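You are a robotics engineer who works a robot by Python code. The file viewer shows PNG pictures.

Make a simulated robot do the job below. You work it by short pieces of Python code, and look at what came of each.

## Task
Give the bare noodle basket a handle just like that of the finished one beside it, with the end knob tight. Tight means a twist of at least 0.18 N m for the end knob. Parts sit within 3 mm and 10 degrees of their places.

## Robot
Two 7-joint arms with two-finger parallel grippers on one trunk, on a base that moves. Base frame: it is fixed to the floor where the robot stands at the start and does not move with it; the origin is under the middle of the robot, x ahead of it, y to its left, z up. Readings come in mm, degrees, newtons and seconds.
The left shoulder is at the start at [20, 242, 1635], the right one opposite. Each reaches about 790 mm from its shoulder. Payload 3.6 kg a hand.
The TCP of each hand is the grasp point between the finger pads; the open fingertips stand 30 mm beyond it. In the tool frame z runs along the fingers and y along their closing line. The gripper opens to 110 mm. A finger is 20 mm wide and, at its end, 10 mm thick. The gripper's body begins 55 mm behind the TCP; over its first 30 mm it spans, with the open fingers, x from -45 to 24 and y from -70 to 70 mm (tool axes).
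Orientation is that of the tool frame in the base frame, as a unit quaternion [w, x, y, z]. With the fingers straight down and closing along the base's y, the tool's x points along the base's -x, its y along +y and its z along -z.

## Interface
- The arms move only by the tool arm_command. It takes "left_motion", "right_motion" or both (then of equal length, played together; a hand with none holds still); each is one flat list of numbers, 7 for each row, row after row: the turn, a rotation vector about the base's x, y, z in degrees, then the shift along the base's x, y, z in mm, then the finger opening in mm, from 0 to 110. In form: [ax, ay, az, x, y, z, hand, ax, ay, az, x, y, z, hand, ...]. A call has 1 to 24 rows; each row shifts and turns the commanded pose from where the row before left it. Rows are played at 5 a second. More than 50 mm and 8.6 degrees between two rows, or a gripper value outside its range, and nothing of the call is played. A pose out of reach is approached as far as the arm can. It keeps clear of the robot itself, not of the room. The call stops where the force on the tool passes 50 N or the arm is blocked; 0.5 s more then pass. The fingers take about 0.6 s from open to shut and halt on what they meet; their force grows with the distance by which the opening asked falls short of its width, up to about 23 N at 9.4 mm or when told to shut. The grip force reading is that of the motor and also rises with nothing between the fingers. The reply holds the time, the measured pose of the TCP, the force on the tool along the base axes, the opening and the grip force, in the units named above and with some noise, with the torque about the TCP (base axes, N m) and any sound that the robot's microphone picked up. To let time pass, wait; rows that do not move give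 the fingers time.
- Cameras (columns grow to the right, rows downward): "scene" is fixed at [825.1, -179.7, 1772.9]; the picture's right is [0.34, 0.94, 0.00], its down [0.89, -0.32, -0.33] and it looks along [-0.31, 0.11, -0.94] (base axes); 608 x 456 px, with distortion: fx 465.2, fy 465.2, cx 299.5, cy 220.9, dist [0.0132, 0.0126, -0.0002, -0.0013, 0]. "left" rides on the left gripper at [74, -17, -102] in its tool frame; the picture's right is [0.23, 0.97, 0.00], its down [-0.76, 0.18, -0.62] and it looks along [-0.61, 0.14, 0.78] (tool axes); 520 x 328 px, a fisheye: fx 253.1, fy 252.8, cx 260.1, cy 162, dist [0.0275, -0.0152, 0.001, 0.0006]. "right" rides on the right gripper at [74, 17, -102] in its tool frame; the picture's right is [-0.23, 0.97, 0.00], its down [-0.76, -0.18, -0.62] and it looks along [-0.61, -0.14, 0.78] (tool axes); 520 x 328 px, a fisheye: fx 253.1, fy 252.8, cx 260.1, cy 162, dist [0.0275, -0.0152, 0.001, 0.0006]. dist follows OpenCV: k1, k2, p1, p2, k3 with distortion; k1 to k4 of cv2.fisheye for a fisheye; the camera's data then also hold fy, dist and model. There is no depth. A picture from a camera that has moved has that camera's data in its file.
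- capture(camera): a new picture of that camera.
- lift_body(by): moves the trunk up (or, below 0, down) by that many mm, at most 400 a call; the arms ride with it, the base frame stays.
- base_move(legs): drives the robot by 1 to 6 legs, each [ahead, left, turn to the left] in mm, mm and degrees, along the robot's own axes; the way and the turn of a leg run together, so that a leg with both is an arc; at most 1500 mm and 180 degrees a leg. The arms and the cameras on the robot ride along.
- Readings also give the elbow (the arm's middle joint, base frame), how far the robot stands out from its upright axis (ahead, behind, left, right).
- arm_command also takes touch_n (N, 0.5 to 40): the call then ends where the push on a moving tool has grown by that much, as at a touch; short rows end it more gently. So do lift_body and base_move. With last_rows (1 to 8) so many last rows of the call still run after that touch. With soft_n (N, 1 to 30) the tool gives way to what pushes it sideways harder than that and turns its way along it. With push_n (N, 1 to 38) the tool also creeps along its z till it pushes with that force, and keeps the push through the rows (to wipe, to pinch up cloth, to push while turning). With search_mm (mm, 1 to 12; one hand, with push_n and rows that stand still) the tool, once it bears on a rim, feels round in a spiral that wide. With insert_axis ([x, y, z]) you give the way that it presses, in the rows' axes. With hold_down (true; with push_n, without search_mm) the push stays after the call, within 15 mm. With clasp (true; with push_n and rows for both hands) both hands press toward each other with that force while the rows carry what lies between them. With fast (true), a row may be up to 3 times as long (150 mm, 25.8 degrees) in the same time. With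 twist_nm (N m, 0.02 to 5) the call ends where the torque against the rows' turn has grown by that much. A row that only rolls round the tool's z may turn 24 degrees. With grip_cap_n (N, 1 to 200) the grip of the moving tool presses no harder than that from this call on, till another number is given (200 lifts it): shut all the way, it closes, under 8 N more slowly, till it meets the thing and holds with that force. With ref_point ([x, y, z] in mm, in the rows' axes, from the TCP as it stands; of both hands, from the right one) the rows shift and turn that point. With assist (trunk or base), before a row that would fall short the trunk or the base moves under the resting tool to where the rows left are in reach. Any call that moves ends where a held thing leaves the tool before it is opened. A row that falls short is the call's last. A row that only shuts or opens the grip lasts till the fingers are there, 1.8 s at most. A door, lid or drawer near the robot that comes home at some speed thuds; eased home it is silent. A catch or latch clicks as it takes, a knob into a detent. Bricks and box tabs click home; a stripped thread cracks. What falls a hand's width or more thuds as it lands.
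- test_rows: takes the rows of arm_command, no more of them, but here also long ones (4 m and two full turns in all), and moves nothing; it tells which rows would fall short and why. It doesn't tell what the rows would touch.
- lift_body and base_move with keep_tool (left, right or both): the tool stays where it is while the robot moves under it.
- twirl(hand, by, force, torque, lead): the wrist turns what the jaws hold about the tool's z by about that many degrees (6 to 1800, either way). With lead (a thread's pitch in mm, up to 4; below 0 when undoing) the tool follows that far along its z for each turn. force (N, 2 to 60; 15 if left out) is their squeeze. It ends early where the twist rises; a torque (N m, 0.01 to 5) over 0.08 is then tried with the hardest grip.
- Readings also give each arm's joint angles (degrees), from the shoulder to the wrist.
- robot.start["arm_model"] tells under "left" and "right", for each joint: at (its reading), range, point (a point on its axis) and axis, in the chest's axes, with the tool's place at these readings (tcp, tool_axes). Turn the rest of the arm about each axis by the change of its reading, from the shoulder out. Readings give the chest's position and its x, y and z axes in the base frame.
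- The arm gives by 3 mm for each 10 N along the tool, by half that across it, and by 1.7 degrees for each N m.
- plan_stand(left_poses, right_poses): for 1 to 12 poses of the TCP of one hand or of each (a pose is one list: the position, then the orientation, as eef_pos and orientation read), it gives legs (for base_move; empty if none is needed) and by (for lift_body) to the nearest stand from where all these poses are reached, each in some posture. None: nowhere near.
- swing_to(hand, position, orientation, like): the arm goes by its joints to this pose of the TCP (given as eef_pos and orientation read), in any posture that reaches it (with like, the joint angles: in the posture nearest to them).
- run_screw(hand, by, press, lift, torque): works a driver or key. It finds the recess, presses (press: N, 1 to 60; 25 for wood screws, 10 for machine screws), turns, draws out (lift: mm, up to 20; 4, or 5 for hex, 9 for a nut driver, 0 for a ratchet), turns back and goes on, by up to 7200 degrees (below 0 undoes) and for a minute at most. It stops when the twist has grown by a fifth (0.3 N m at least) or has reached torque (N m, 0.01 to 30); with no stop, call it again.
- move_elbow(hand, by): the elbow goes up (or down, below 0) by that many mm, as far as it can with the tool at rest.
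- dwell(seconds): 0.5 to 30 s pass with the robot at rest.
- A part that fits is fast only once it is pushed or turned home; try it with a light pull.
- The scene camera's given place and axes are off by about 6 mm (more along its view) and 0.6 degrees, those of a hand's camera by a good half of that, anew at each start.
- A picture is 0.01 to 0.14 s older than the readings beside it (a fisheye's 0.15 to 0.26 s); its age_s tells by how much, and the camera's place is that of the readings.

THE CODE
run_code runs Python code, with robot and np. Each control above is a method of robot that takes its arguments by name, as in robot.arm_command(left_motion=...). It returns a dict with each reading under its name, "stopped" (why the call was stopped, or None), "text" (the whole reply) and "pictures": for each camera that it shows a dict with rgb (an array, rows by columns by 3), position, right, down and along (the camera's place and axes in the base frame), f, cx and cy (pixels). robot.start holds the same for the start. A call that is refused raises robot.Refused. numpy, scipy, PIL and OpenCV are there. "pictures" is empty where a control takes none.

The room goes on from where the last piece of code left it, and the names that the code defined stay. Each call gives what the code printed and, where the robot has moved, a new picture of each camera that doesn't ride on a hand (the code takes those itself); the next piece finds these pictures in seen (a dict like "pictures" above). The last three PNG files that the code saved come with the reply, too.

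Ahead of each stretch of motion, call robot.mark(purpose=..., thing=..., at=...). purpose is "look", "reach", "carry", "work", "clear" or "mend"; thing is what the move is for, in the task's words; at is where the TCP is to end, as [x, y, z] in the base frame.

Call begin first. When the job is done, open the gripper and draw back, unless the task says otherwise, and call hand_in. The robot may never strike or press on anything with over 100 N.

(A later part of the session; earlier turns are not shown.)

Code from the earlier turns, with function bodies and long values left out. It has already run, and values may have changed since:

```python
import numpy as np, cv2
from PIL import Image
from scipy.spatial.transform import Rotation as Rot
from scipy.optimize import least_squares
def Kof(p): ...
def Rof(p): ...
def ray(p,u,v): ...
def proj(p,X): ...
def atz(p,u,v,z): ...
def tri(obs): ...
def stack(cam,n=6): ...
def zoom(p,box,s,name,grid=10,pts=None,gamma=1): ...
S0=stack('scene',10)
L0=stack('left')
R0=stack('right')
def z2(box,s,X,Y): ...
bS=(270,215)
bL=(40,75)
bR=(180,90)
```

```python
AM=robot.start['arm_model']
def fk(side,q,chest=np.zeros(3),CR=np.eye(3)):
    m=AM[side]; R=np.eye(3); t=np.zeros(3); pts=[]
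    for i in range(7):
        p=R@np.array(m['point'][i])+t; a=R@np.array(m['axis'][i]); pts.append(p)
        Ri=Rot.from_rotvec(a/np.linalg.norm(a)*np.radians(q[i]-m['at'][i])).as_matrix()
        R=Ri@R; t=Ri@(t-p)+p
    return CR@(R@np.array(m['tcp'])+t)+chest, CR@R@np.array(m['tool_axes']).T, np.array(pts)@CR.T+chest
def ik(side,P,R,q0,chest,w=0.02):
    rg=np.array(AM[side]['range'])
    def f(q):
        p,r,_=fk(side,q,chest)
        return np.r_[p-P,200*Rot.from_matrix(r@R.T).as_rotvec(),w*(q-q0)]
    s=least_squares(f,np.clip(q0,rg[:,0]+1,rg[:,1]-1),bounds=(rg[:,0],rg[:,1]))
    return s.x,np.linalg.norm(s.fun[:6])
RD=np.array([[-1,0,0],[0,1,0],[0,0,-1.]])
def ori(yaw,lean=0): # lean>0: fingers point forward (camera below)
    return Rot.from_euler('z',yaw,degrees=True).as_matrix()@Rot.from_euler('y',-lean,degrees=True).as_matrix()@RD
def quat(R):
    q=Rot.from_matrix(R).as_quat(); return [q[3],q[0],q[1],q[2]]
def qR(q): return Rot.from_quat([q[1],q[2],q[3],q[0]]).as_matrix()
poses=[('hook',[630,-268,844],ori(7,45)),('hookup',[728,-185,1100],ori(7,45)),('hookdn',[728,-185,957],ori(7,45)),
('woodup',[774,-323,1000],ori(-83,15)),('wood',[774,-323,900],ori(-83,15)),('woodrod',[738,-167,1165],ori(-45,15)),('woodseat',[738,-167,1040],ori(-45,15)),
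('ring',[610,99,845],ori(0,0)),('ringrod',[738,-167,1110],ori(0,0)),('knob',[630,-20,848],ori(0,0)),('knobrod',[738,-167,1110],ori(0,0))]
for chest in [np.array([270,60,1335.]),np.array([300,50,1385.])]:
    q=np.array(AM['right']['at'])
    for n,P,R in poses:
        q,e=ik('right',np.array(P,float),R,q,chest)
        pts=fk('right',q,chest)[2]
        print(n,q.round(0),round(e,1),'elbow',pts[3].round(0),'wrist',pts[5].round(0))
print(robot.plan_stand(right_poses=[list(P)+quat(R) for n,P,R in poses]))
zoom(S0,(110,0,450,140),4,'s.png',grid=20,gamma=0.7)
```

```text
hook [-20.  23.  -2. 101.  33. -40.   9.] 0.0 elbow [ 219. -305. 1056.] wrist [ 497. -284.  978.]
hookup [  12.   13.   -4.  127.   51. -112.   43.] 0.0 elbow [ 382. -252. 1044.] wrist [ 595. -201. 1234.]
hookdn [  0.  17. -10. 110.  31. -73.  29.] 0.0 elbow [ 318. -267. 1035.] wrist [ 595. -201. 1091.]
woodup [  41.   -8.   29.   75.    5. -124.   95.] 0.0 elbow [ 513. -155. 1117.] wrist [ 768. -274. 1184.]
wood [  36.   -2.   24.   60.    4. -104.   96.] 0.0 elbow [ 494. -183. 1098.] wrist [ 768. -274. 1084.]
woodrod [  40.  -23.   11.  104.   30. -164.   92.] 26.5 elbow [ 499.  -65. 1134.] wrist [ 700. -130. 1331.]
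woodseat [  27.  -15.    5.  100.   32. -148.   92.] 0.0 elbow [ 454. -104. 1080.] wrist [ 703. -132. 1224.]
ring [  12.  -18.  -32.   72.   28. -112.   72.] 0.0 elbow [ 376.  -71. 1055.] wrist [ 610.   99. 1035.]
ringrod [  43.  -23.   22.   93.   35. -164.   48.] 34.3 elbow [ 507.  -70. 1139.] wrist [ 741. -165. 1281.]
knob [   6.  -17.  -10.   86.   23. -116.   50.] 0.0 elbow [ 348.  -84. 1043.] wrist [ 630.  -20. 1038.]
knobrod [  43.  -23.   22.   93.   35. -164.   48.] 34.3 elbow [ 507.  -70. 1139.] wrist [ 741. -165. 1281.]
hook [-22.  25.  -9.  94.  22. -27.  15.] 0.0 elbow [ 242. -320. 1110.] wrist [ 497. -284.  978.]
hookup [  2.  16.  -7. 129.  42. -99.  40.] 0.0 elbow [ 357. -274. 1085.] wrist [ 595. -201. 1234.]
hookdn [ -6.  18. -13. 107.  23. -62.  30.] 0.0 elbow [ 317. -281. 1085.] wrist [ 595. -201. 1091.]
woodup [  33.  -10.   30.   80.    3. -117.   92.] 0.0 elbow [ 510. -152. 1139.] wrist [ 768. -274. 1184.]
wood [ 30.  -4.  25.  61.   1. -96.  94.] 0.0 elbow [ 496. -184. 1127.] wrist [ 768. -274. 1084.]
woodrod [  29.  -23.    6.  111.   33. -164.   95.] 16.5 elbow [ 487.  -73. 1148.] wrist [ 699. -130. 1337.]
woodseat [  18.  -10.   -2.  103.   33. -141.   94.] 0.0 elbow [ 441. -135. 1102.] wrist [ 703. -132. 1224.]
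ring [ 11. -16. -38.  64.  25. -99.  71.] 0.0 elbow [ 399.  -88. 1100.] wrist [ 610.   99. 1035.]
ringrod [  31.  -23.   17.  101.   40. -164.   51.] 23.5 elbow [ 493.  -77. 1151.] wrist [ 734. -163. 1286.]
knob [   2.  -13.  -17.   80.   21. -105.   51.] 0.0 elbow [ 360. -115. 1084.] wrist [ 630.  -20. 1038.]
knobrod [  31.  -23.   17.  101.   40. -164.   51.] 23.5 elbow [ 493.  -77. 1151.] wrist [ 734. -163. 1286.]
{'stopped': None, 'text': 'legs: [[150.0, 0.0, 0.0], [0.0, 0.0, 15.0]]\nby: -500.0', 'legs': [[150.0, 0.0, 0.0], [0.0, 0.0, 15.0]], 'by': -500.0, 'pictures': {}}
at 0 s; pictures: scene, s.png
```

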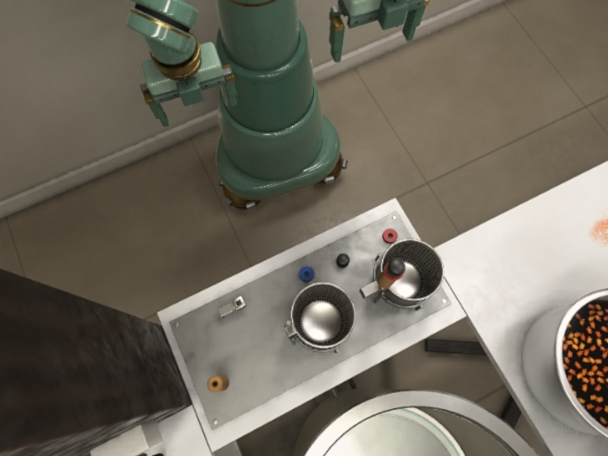

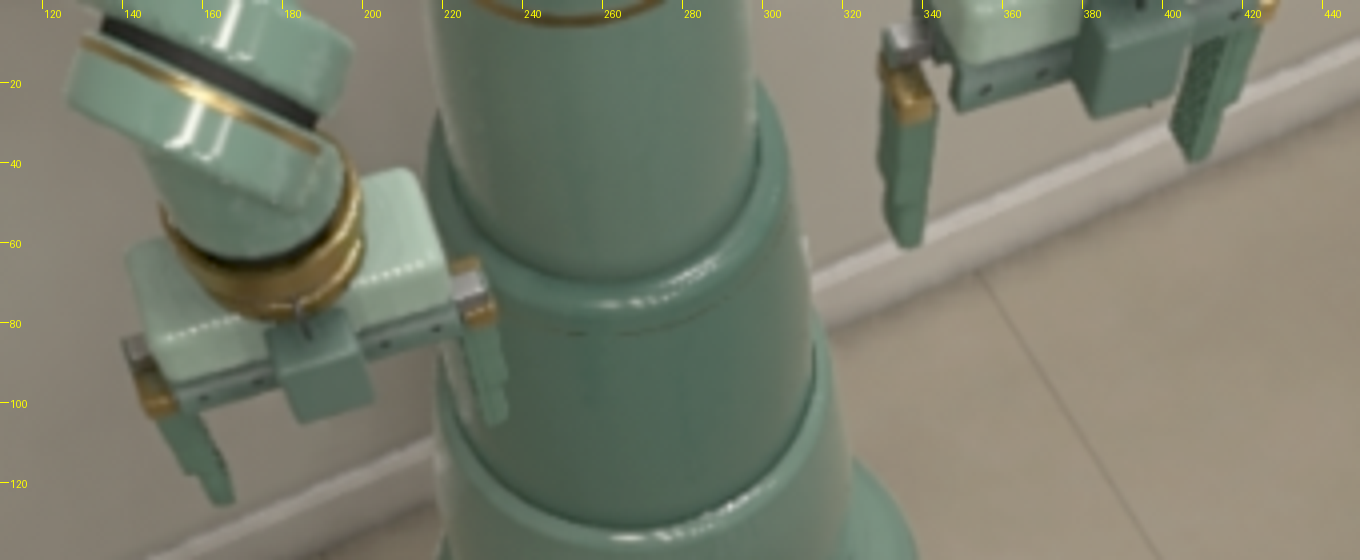

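```python
def ik_sw(side,P,R,chest,q2,q0):
    rg=np.array(AM[side]['range'])
    def f(q):
        p,r,_=fk(side,q,chest)
        return np.r_[p-P,200*Rot.from_matrix(r@R.T).as_rotvec(),3*(q[1]-q2)]
    s=least_squares(f,np.clip(q0,rg[:,0]+1,rg[:,1]-1),bounds=(rg[:,0],rg[:,1]),max_nfev=40)
    return s.x,np.linalg.norm(s.fun[:6])
for chest in [np.array([300,30,1385.]),np.array([310,30,1435.])]:
  print(chest)
  for n,P,R in poses:
    for q2 in [0,20,40]:
        q,e=ik_sw('right',np.array(P,float),R,chest,q2,np.array(AM['right']['at']))
        pts=fk('right',q,chest)[2]
        print(' ',n,q.round(0),round(e,1),'elbow',pts[3].round(0))
for z in [0,100,150,200]:
    print(z,atz(S0,280,193,z),atz(S0,243,204,z),atz(S0,333,178,z))
```

```text
[ 300.   30. 1385.]
  hook [-21.   0.  13.  95.  41. -40. -27.] 0.0 elbow [ 235. -218. 1084.]
  hook [-22.  20.  -7.  95.  22. -29.  11.] 0.0 elbow [ 236. -315. 1101.]
  hook [-14.  40. -33.  95.  -8. -30.  66.] 0.0 elbow [ 284. -400. 1137.]
  hookup [   1.    0.   -2.  129.   35. -102.   28.] 0.0 elbow [ 354. -211. 1074.]
  hookup [  4.  20. -14. 128.  40. -99.  48.] 0.0 elbow [ 368. -312. 1092.]
  hookup [ 14.  40. -32. 128.  42. -92.  68.] 0.0 elbow [ 403. -400. 1149.]
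  hookdn [ -8.   0.  -2. 107.  22. -64.  11.] 0.0 elbow [ 306. -211. 1072.]
  hookdn [ -4.  20. -19. 107.  20. -63.  38.] 0.0 elbow [ 326. -309. 1088.]
  hookdn [ 11.  40. -46. 107.  17. -62.  69.] 0.0 elbow [ 386. -396. 1141.]
  woodup [  28.   -0.   12.   81.   26. -128.  113.] 0.0 elbow [ 491. -218. 1123.]
  woodup [  28.   20.  -14.   81.   58. -132.  137.] 0.0 elbow [ 485. -312. 1138.]
  woodup [  43.   40.  -52.   81.   80. -114.  150.] 0.0 elbow [ 506. -395. 1213.]
  wood [  27.   -0.   13.   62.   11. -101.  103.] 0.0 elbow [ 486. -218. 1120.]
  wood [  29.   20.  -23.   62.   45. -103.  126.] 0.0 elbow [ 486. -308. 1138.]
  wood [ 56.  38. -90.  65.  80. -78. 143.] 5.4 elbow [ 538. -381. 1237.]
  woodrod [  25.   -5.  -10.  114.   57. -164.  119.] 48.9 elbow [ 475. -178. 1115.]
  woodrod [  51.   28.  -47.  107.  118. -164.  170.] 17.0 elbow [ 554. -341. 1222.]
  woodrod [  78.   40.  -82.  110.  110. -123.  155.] 0.0 elbow [ 573. -390. 1337.]
  woodseat [  20.   -0.  -15.  102.   52. -148.  116.] 0.0 elbow [ 451. -204. 1101.]
  woodseat [  29.   20.  -36.  102.   76. -144.  137.] 0.0 elbow [ 486. -302. 1136.]
  woodseat [  67.   38.  -90.  103.   87. -103.  145.] 3.5 elbow [ 561. -383. 1283.]
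  ring [ 39.  -3. -90.  63.  66. -84.  99.] 8.9 elbow [ 517. -165. 1146.]
  ring [ 39.   5. -90.  75.  63. -80. 100.] 36.9 elbow [ 516. -208. 1141.]
  ring [ 38.  12. -90.  83.  60. -75. 100.] 63.6 elbow [ 513. -246. 1141.]
  ringrod [  26.    3.  -10.  102.   83. -164.   88.] 45.4 elbow [ 483. -223. 1118.]
  ringrod [  39.   23.  -33.  100.  117. -164.  114.] 7.4 elbow [ 525. -318. 1174.]
  ringrod [  65.   40.  -71.  100.  111. -117.   95.] 0.0 elbow [ 556. -391. 1284.]
  knob [  11.   -0.  -39.   78.   40. -105.   71.] 0.0 elbow [ 403. -193. 1084.]
  knob [ 42.  17. -90.  80.  68. -82.  95.] 7.5 elbow [ 524. -274. 1156.]
  knob [ 41.  24. -90.  88.  65. -76.  94.] 35.5 elbow [ 514. -311. 1161.]
  knobrod [  26.    3.  -10.  102.   83. -164.   88.] 45.4 elbow [ 483. -223. 1118.]
  knobrod [  39.   23.  -33.  100.  117. -164.  114.] 7.4 elbow [ 525. -318. 1174.]
  knobrod [  65.   40.  -71.  100.  111. -117.   95.] 0.0 elbow [ 556. -391. 1284.]
[ 310.   30. 1435.]
  hook [-18.   0.  14.  82.  49. -30. -42.] 0.0 elbow [ 259. -219. 1130.]
  hook [-19.  20. -11.  82.  16. -17.  11.] 0.0 elbow [ 263. -313. 1146.]
  hook [ -6.  40. -47.  82. -32. -26.  93.] 0.0 elbow [ 324. -396. 1182.]
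  hookup [ -6.   0.  -2. 124.  29. -88.  21.] 0.0 elbow [ 328. -211. 1122.]
  hookup [ -3.  20. -15. 124.  31. -85.  43.] 0.0 elbow [ 345. -311. 1139.]
  hookup [  8.  40. -34. 124.  32. -81.  66.] 0.0 elbow [ 388. -400. 1192.]
  hookdn [ -9.   0.  -2.  99.  19. -52.   6.] 0.0 elbow [ 307. -211. 1123.]
  hookdn [ -5.  20. -22.  99.  13. -51.  38.] 0.0 elbow [ 330. -308. 1137.]
  hookdn [ 13.  40. -55.  99.   7. -53.  77.] 0.0 elbow [ 403. -394. 1191.]
  woodup [  24.   -0.   12.   76.   20. -116.  108.] 0.0 elbow [ 485. -218. 1163.]
  woodup [  25.   20.  -16.   76.   50. -119.  131.] 0.0 elbow [ 481. -311. 1180.]
  woodup [  43.   40.  -61.   76.   75. -101.  147.] 0.0 elbow [ 515. -393. 1259.]
  wood [ 27.   0.  15.  52.   4. -88. 100.] 0.0 elbow [ 498. -219. 1171.]
  wood [ 30.  20. -31.  52.  43. -89. 123.] 0.0 elbow [ 500. -304. 1190.]
  wood [ 51.  35. -90.  59.  75. -69. 140.] 13.0 elbow [ 540. -369. 1264.]
  woodrod [  21.   -2.  -13.  112.   62. -164.  124.] 27.2 elbow [ 467. -193. 1154.]
  woodrod [  36.   24.  -37.  110.  103. -164.  160.] 13.3 elbow [ 521. -320. 1213.]
  woodrod [  69.   40.  -81.  110.  101. -120.  154.] 0.0 elbow [ 572. -390. 1349.]
  woodseat [  15.   -0.  -14.   98.   39. -132.  104.] 0.0 elbow [ 436. -204. 1140.]
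  woodseat [  24.   20.  -37.   98.   63. -130.  128.] 0.0 elbow [ 474. -302. 1172.]
  woodseat [ 60.  38. -90. 100.  79. -97. 142.] 5.3 elbow [ 560. -379. 1304.]
  ring [ 35.  -5. -90.  54.  59. -73.  92.] 16.5 elbow [ 505. -154. 1182.]
  ring [ 34.   3. -90.  67.  56. -71.  94.] 43.3 elbow [ 505. -199. 1176.]
  ring [ 34.  10. -90.  76.  54. -68.  95.] 69.1 elbow [ 502. -236. 1175.]
  ringrod [  22.    1.   -8.  100.   79. -164.   84.] 20.3 elbow [ 475. -211. 1158.]
  ringrod [  31.   20.  -29.   99.  103. -157.  103.] 0.0 elbow [ 507. -305. 1194.]
  ringrod [  59.   40.  -73.   99.  102. -109.   91.] 0.0 elbow [ 555. -391. 1312.]
  knob [ 13.  -0. -43.  67.  36. -91.  67.] 0.0 elbow [ 418. -192. 1135.]
  knob [ 37.  15. -90.  72.  62. -73.  89.] 13.3 elbow [ 515. -262. 1187.]
  knob [ 36.  22. -90.  81.  59. -68.  90.] 40.8 elbow [ 507. -299. 1192.]
  knobrod [  22.    1.   -8.  100.   79. -164.   84.] 20.3 elbow [ 475. -211. 1158.]
  knobrod [  31.   20.  -29.   99.  103. -157.  103.] 0.0 elbow [ 507. -305. 1194.]
  knobrod [  59.   40.  -73.   99.  102. -109.   91.] 0.0 elbow [ 555. -391. 1312.]
0 [102.9  -7.2   0. ] [  98.11 -165.2     0.  ] [113.2  222.74   0.  ]
100 [143.63 -16.93 100.  ] [ 139.12 -166.02  100.  ] [153.35 200.04 100.  ]
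150 [164.  -21.8 150. ] [ 159.62 -166.43  150.  ] [173.43 188.69 150.  ]
200 [184.37 -26.66 200.  ] [ 180.12 -166.83  200.  ] [193.51 177.34 200.  ]
at 0 s; pictures: none, as the robot has not moved
```

```python
def show(r,keys=('eef_pos','orientation','contact_force','moment','opening','grasp_force','joint angles','elbow')):
    print(r['text'])
robot.mark(purpose='reach',thing='hook for the bare basket',at=[669,-181,1107])
r=robot.base_move(legs=[[310,20,0]])
print(r['text'])
S1=stack('scene',6);L1=stack('left');R1=stack('right')
Image.fromarray(L1['rgb']).resize((1300,820),Image.BICUBIC).save('left.png')
Image.fromarray(R1['rgb']).resize((1300,820),Image.BICUBIC).save('right.png')
```

```text
time_s: 4.5
left_eef_pos: [713.1, 103.5, 1203.6]
left_orientation: [0.0, 0.005, 1.0, 0.0]
left_contact_force: [0.2, 0.6, -1.0]
left_moment: [0.02, 0.04, -0.01]
left_opening: 110.3
left_grasp_force: 0.0
left_joint angles: [16.9, -7.0, -20.5, 86.9, 48.7, -133.1, 70.6]
left_elbow: [448.2, 212.4, 1346.9]
right_eef_pos: [667.7, -186.6, 1107.5]
right_orientation: [0.001, 0.005, 1.0, 0.0]
right_contact_force: [-0.1, 0.5, 0.2]
right_moment: [0.01, 0.0, 0.0]
right_opening: 109.9
right_grasp_force: 0.1
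right_joint angles: [4.4, -0.1, -7.2, 85.8, 35.9, -109.9, 42.7]
right_elbow: [380.8, -217.9, 1327.0]
trunk travel left (down, up): [-748.0, 15.0]
robot x, y, heading: [310.3, 17.7, -0.9]
stands out: [457.0, 312.0, 301.0, 295.0]
chest position: [311.5, 19.8, 1635.3]
chest axes: [[0.9999, -0.0109, 0.0003], [0.0109, 0.9999, -0.0001], [-0.0003, 0.0001, 1.0]]
at 4 s; pictures: scene, left.png, right.png
```

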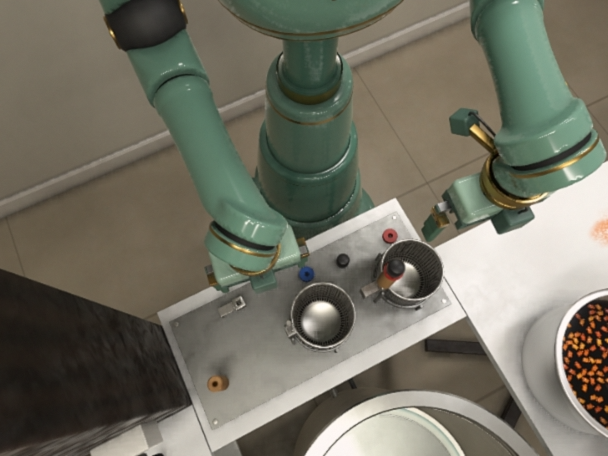

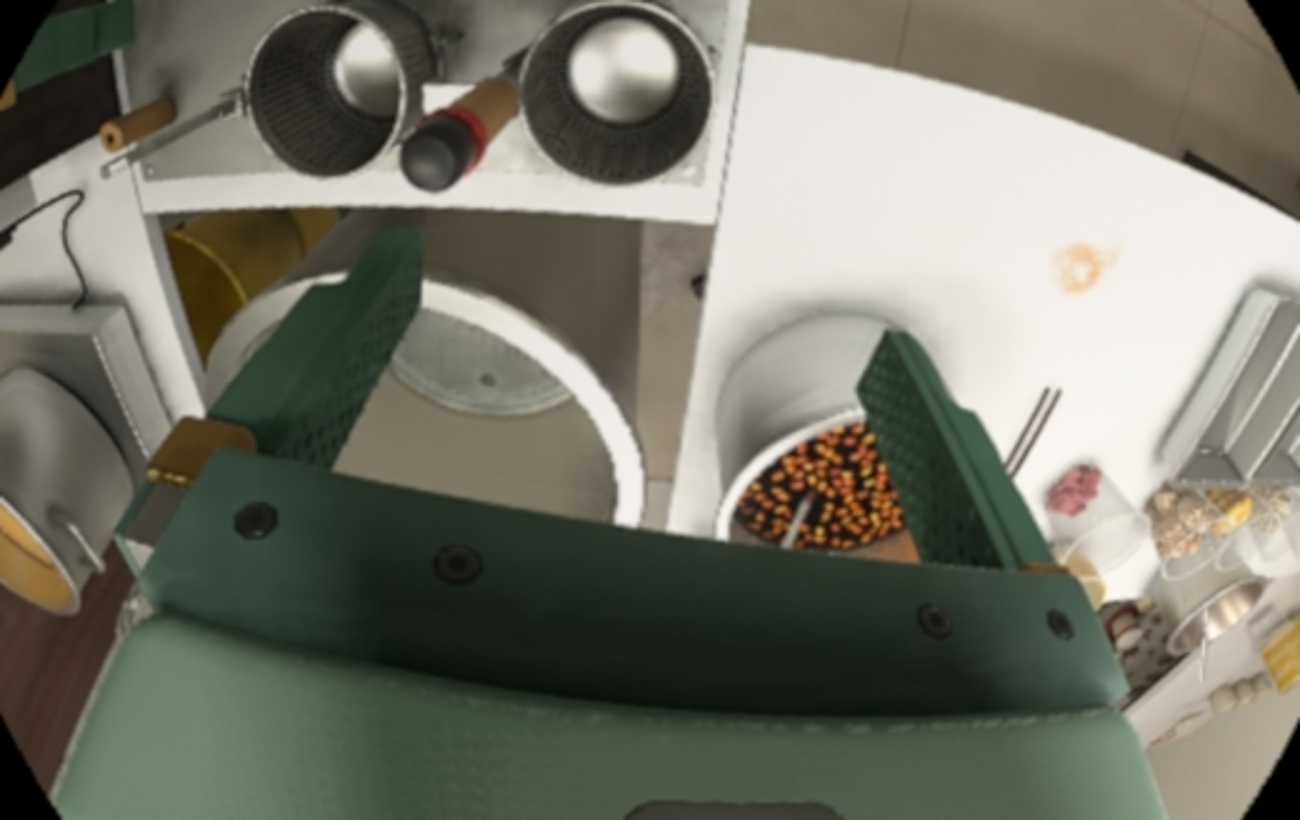

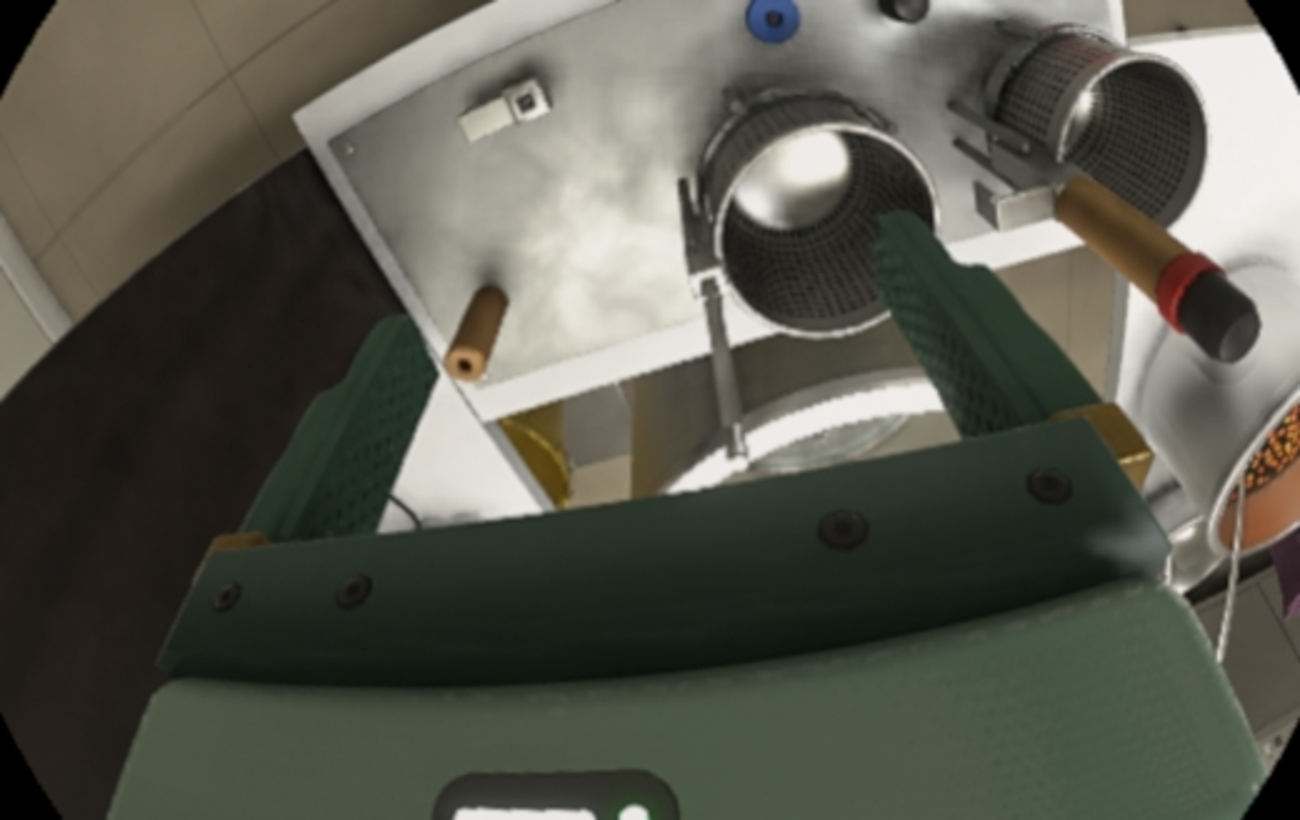

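```python
zoom(R1,(370,20,515,155),9,'a.png',gamma=0.7)
zoom(R1,(250,60,330,200),8,'b.png',gamma=0.8)
zoom(L1,(25,0,225,90),7,'c.png',gamma=0.8)
```

```text
at 4 s; pictures: a.png, b.png, c.png
```

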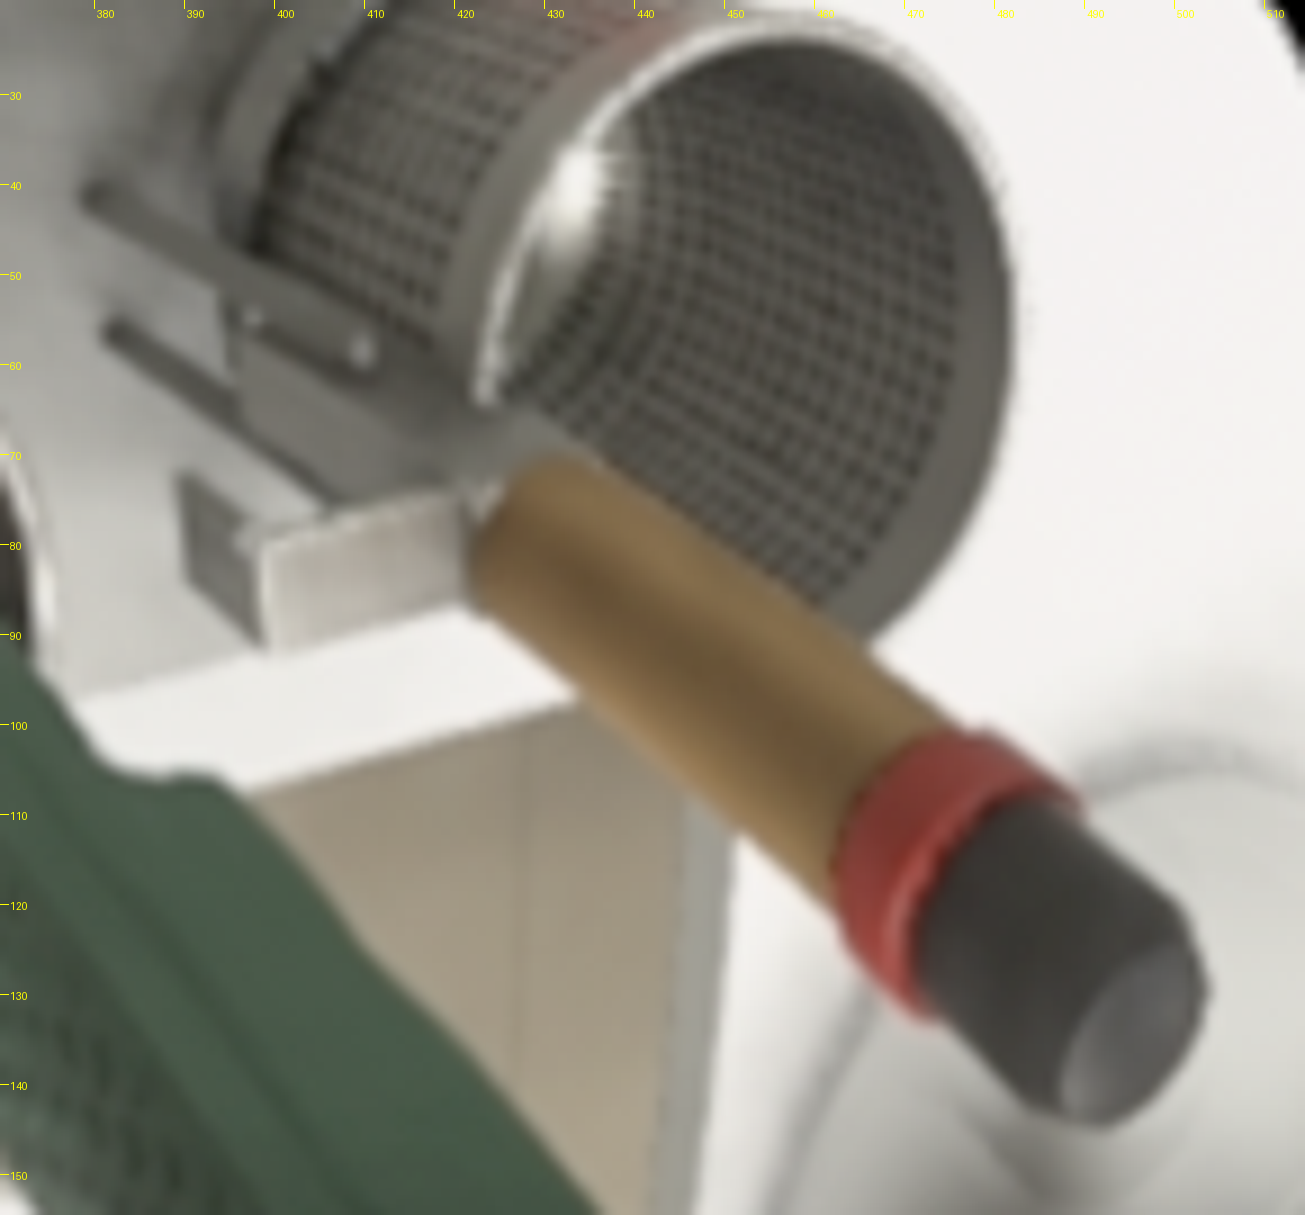

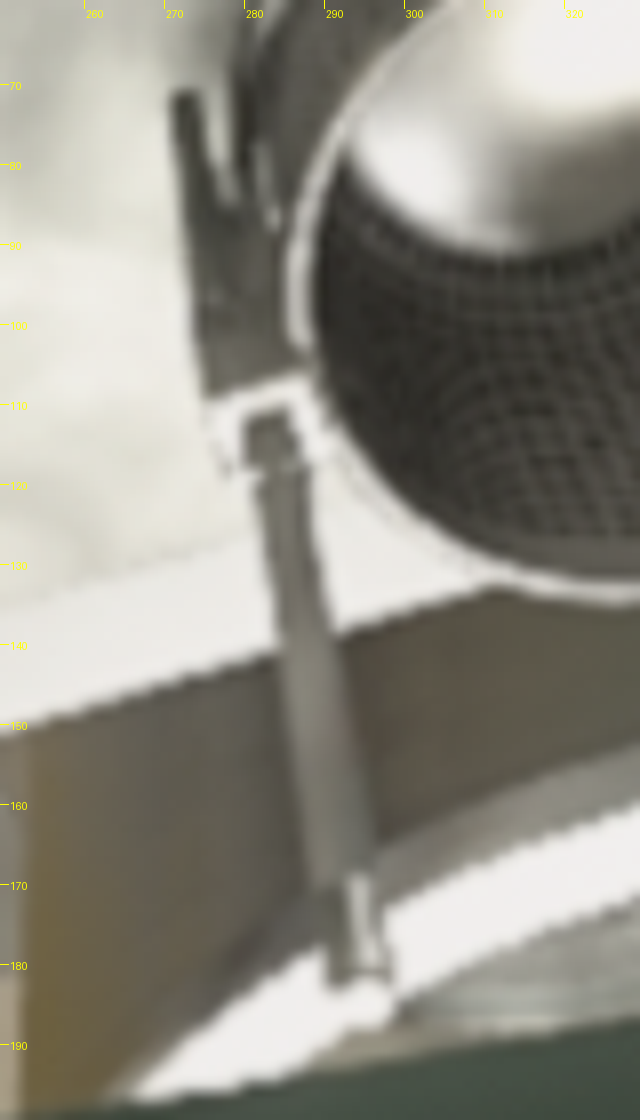

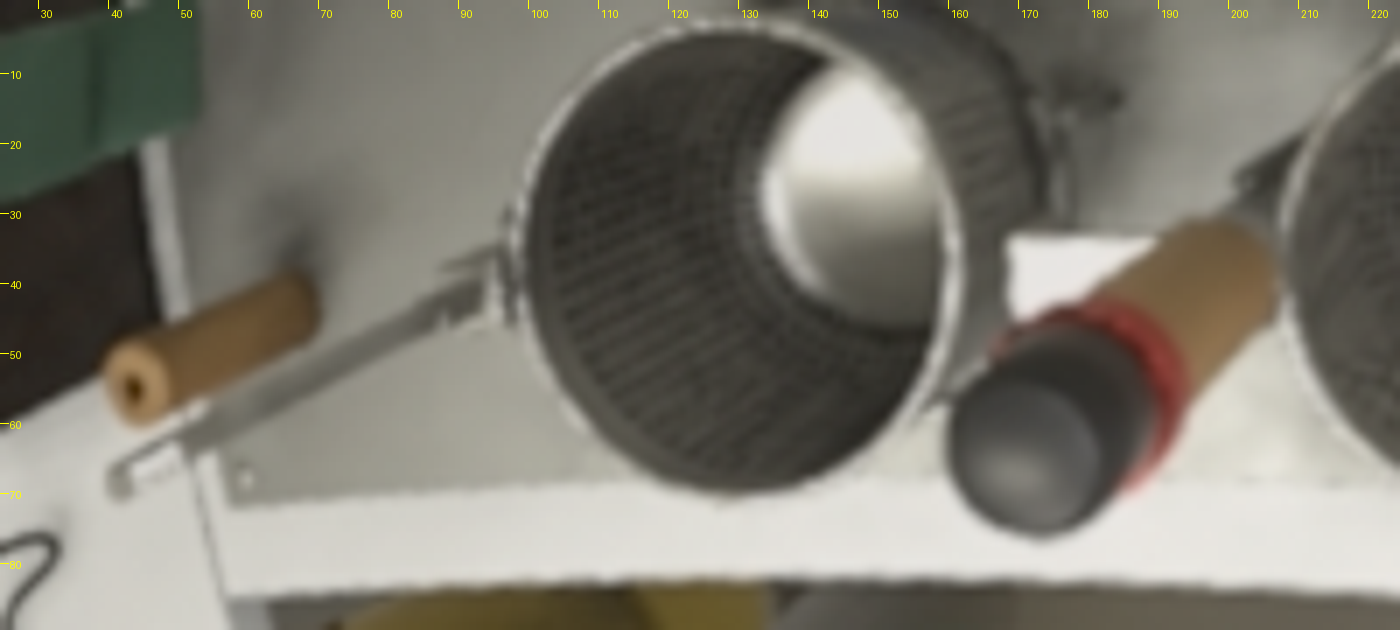

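```python
zoom(R1,(170,20,235,70),16,'a.png',gamma=1.3)
zoom(R1,(160,105,220,170),14,'b.png',gamma=0.8)
zoom(S1,(195,360,245,435),12,'c.png',gamma=0.9)
```

```text
at 4 s; pictures: a.png, b.png, c.png
```

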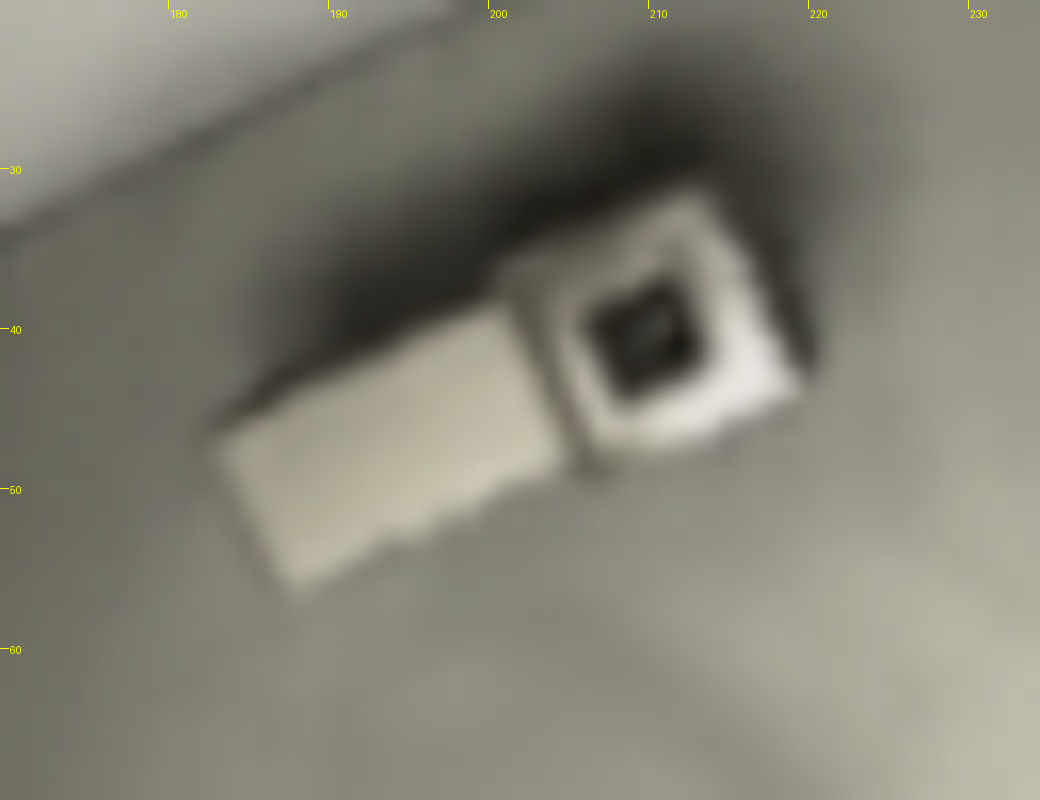

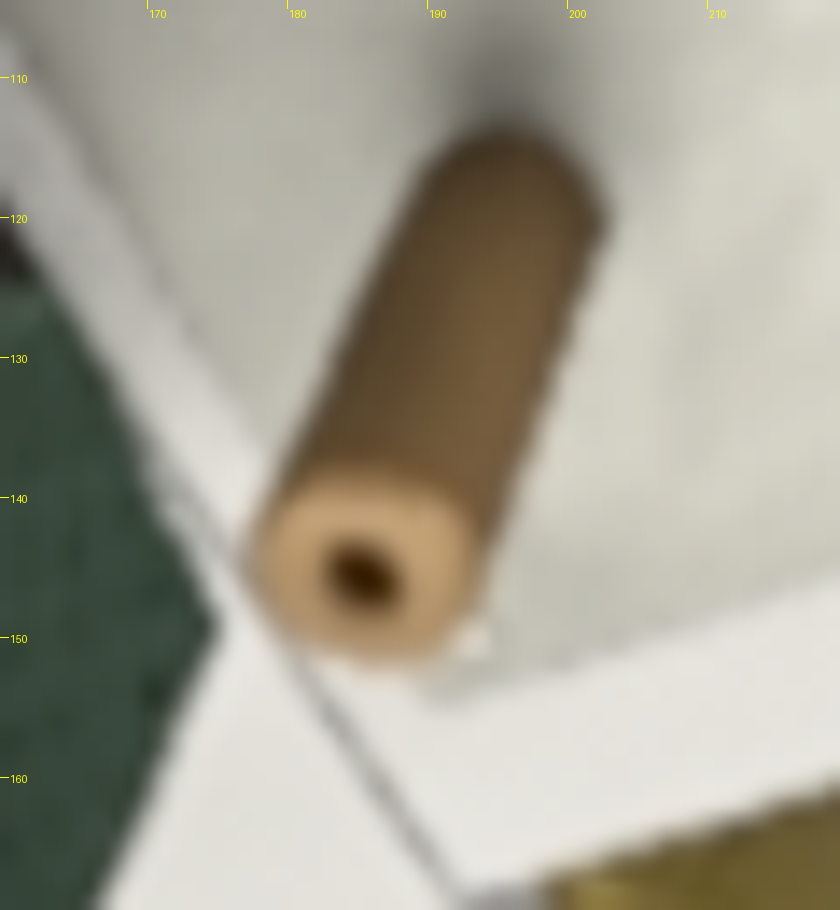

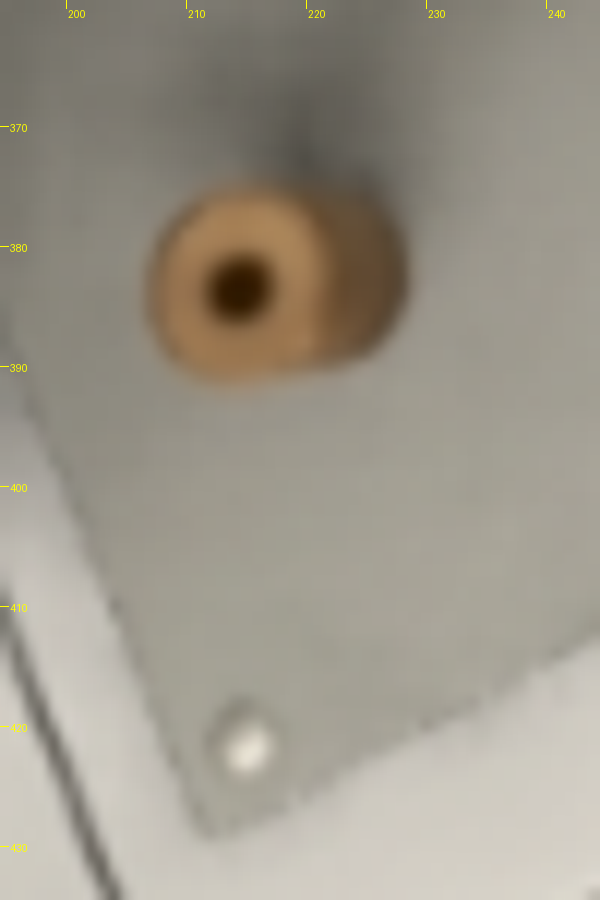

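```python
PIC=dict(S=S0,L0=L0,R0=R0,L1=L1,R1=R1)
OBS={
'sNR':dict(S=(176.4,323.8),L0=(61.7,103.9),R0=(205.1,186.7),R1=(139.1,59.5)),
'sFR':dict(S=(215.1,421.7),R1=(193.2,150.3),L1=(59.7,68.1)),
'sNL':dict(S=(393.9,216.9),L0=(257.5,112.5),R0=(431.9,122.1)),
'cNR':dict(S=(156.8,312.3),L0=(51.1,89.1),R0=(185.7,175.7),R1=(116.5,46.7)),
'cNL':dict(S=(395.5,197.5),L0=(273.1,94.9),R0=(442.3,102.1)),
'cFR':dict(S=(211.8,451.3),R1=(193.5,168.5),L1=(57.2,84.8)),
'hook':dict(S=(238.1,302.4),L0=(96.3,117.9),R0=(264.9,188.9),R1=(209.8,40.7)),
'wood':dict(S=(214.5,383.5),R1=(185.4,145.7),L1=(43.5,55)),
'rodtop':dict(S=(288,322.1),R1=(294.5,184.5),L1=(41.7,68.3)),
'finknob':dict(S=(396.5,266.5),R1=(495.5,134.5),L1=(171.3,64.7)),
'blue':dict(S=(306.4,273.2),R0=(335.3,164.5),R1=(309,7)),
'red':dict(S=(389.9,234.9),L0=(242.1,126.3)),
'knob':dict(S=(342.8,259.1),L0=(189.3,126.9),R0=(373.5,161.5)),
}
def corr(p,x):
    R=Rof(p); q=dict(p); q['position']=p['position']+R@x[:3]
    R2=R@Rot.from_rotvec(np.radians(x[3:6])).as_matrix()
    q['right'],q['down'],q['along']=R2.T
    return q
def BA(verbose=True,sig=0.5):
    names=list(OBS); pn=[k for k in PIC if k!='S']
    X0=np.array([tri([(PIC[k],*uv) for k,uv in OBS[n].items()])[0] for n in names])
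    def cams(x):
        C={'S':x[:6],'L':x[6:12],'R':x[12:18]}
        out={'S':corr(PIC['S'],C['S'])}
        for i,k in enumerate(pn): out[k]=corr(PIC[k],C[k[0]]+x[18+6*i:24+6*i])
        return out,C
    n0=18+6*len(pn)
    def f(x):
        cs,C=cams(x); X=x[n0:].reshape(-1,3); res=[]
        for n,P in zip(names,X):
            for k,uv in OBS[n].items(): res+=list((proj(cs[k],P)-uv)/sig)
        res+=list(C['S']/[4,4,8,.4,.4,.4])+list(C['L']/[2,2,4,.3,.3,.3])+list(C['R']/[2,2,4,.3,.3,.3])
        res+=list((x[18:n0].reshape(-1,6)/[.4,.4,.4,.08,.08,.08]).ravel())
        Z={n:P for n,P in zip(names,X)}
        res+=[(Z['sNR'][2]-Z['sFR'][2])/.3,(Z['sNR'][2]-Z['sNL'][2])/.3,(Z['cNR'][2]-Z['cNL'][2])/.3,(Z['cNR'][2]-Z['cFR'][2])/.3]
        return np.array(res)
    s=least_squares(f,np.r_[np.zeros(n0),X0.ravel()],loss='soft_l1',f_scale=2)
    cs,C=cams(s.x); X=s.x[n0:].reshape(-1,3)
    cov=np.linalg.inv(s.jac.T@s.jac); sd=np.sqrt(np.diag(cov))
    if verbose:
        print(C)
        for i,(n,P) in enumerate(zip(names,X)): print(n,P,sd[n0+3*i:n0+3*i+3].round(1),{k:tuple((proj(cs[k],P)-uv).round(1).tolist()) for k,uv in OBS[n].items()})
    return cs,C,dict(zip(names,X))
CS,CC,PT=BA()
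```

```text
{'S': array([  1.39,  -2.99, -10.44,  -0.77,  -0.41,  -0.11]), 'L': array([-1.77, -0.68,  0.93,  0.11,  0.09,  0.07]), 'R': array([ 1.3 , -0.01,  0.71, -0.02,  0.33, -0.01])}
sNR [ 643.09 -390.01  803.21] [2.7 2.6 3.3] {'S': (0.1, 0.1), 'L0': (-0.3, -0.1), 'R0': (0.1, 0.1), 'R1': (-0.1, -0.1)}
sFR [ 848.45 -366.03  803.2 ] [3.  2.6 3.3] {'S': (-0.0, -0.1), 'R1': (-0.0, 0.0), 'L1': (-0.0, 0.2)}
sNL [578.5  124.66 803.24] [2.7 2.5 3.3] {'S': (-0.1, 0.4), 'L0': (0.3, -0.5), 'R0': (0.1, 0.3)}
cNR [ 605.5  -424.15  798.54] [2.8 2.6 3.3] {'S': (-0.1, 0.1), 'L0': (0.2, 0.1), 'R0': (-0.1, 0.1), 'R1': (0.1, -0.2)}
cNL [534.37 148.14 798.52] [2.7 2.6 3.3] {'S': (-0.2, -0.2), 'L0': (-0.1, 0.7), 'R0': (0.0, -0.3)}
cFR [ 896.63 -387.    798.55] [3.1 2.7 3.3] {'S': (0.1, 0.1), 'R1': (-0.1, -0.0), 'L1': (0.1, -0.1)}
hook [ 648.86 -254.63  834.  ] [2.6 2.2 3.3] {'S': (-0.0, -0.1), 'L0': (0.2, 0.0), 'R0': (-0.1, 0.0), 'R1': (-0.0, 0.1)}
wood [ 784.68 -333.8   887.69] [2.7 2.4 3.3] {'S': (-0.2, -0.1), 'R1': (0.1, 0.3), 'L1': (0.3, -0.1)}
rodtop [ 744.82 -173.63 1055.25] [2.3 1.8 2.6] {'S': (-0.1, 0.0), 'R1': (0.1, -0.1), 'L1': (-0.1, 0.1)}
finknob [ 721.84   15.17 1070.74] [2.2 1.8 2.6] {'S': (0.6, -0.5), 'R1': (-0.4, 0.1), 'L1': (-0.1, -0.1)}
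blue [ 635.01 -101.83  813.39] [2.6 2.1 3.5] {'S': (0.1, 0.2), 'R0': (0.0, 0.1), 'R1': (-0.1, -0.2)}
red [615.82  97.22 814.78] [2.8 2.4 3.9] {'S': (-0.0, 0.0), 'L0': (0.0, 0.0)}
knob [634.98 -20.53 825.98] [2.7 2.2 3.4] {'S': (0.0, 0.3), 'L0': (-0.4, -0.3), 'R0': (0.6, -0.1)}
at 4 s; pictures: none, as the robot has not moved
```

```python
def onaxis(p,u,v,xy):
    o,d=ray(p,u,v); t=((np.array(xy[:2])-o[:2])@d[:2])/(d[:2]@d[:2]); X=o+t*d
    return X[2].round(1), np.linalg.norm(X[:2]-xy[:2]).round(1)
c=CS['R1']
for n,uv in dict(base=(283.4,114),sqtop=(284.3,122),thr=(292.6,168),top=(294.5,184.5)).items(): print(n,onaxis(c,*uv,PT['rodtop']))
print('hook corners R1',[atz(c,*z2((170,20),16,*xy),z) for xy,z in [((705,190),828),((805,390),828),((590,475),828),((500,270),828),((210,440),828),((295,595),828),((500,305),828),((565,460),828)]])
print('hole',[atz(c,*z2((170,20),16,*xy),832) for xy in [(580,320),(680,275),(715,365),(625,410)]])
print('hook corners S',[atz(CS['S'],*z2((195,280),14,*xy),828) for xy in [(640,218),(710,345),(580,425),(525,290),(325,400),(370,520)]])
# draw fin stack model
def circ(cx,cy,z,r,n=40):
    a=np.linspace(0,2*np.pi,n); return np.c_[cx+r*np.cos(a),cy+r*np.sin(a),np.full(n,z)]
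fx,fy,_=PT['finknob']
pts=np.vstack([circ(fx,fy,z,r) for z,r in [(1070,10),(1046,13),(1036,16.5),(952,14),(921,12)]])
zoom(R1,(370,20,515,155),9,'a.png',gamma=0.7,pts=proj(c,pts))
zoom(R0,(235,168,280,203),24,'b.png',gamma=1.2)
zoom(L0,(75,100,115,130),24,'c.png',gamma=1.2)
```

```text
base (np.float64(929.5), np.float64(0.4))
sqtop (np.float64(949.5), np.float64(0.2))
thr (np.float64(1033.8), np.float64(0.5))
top (np.float64(1055.3), np.float64(0.1))
hook corners R1 [array([ 637.5 , -246.28,  828.  ]), array([ 658.63, -243.  ,  828.  ]), array([ 660.73, -265.05,  828.  ]), array([ 639.09, -266.97,  828.  ]), array([ 646.09, -299.2 ,  828.  ]), array([ 663.42, -296.54,  828.  ]), array([ 642.32, -268.04,  828.  ]), array([ 658.62, -266.88,  828.  ])]
hole [array([ 645.47, -260.27,  832.  ]), array([ 644.11, -250.06,  832.  ]), array([ 653.29, -249.53,  832.  ]), array([ 654.99, -258.91,  832.  ])]
hook corners S [array([ 635.04, -246.75,  828.  ]), array([ 656.19, -242.56,  828.  ]), array([ 660.93, -263.8 ,  828.  ]), array([ 639.5, -265.7,  828. ]), array([ 645.07, -297.72,  828.  ]), array([ 663.81, -296.38,  828.  ])]
at 4 s; pictures: a.png, b.png, c.png
```

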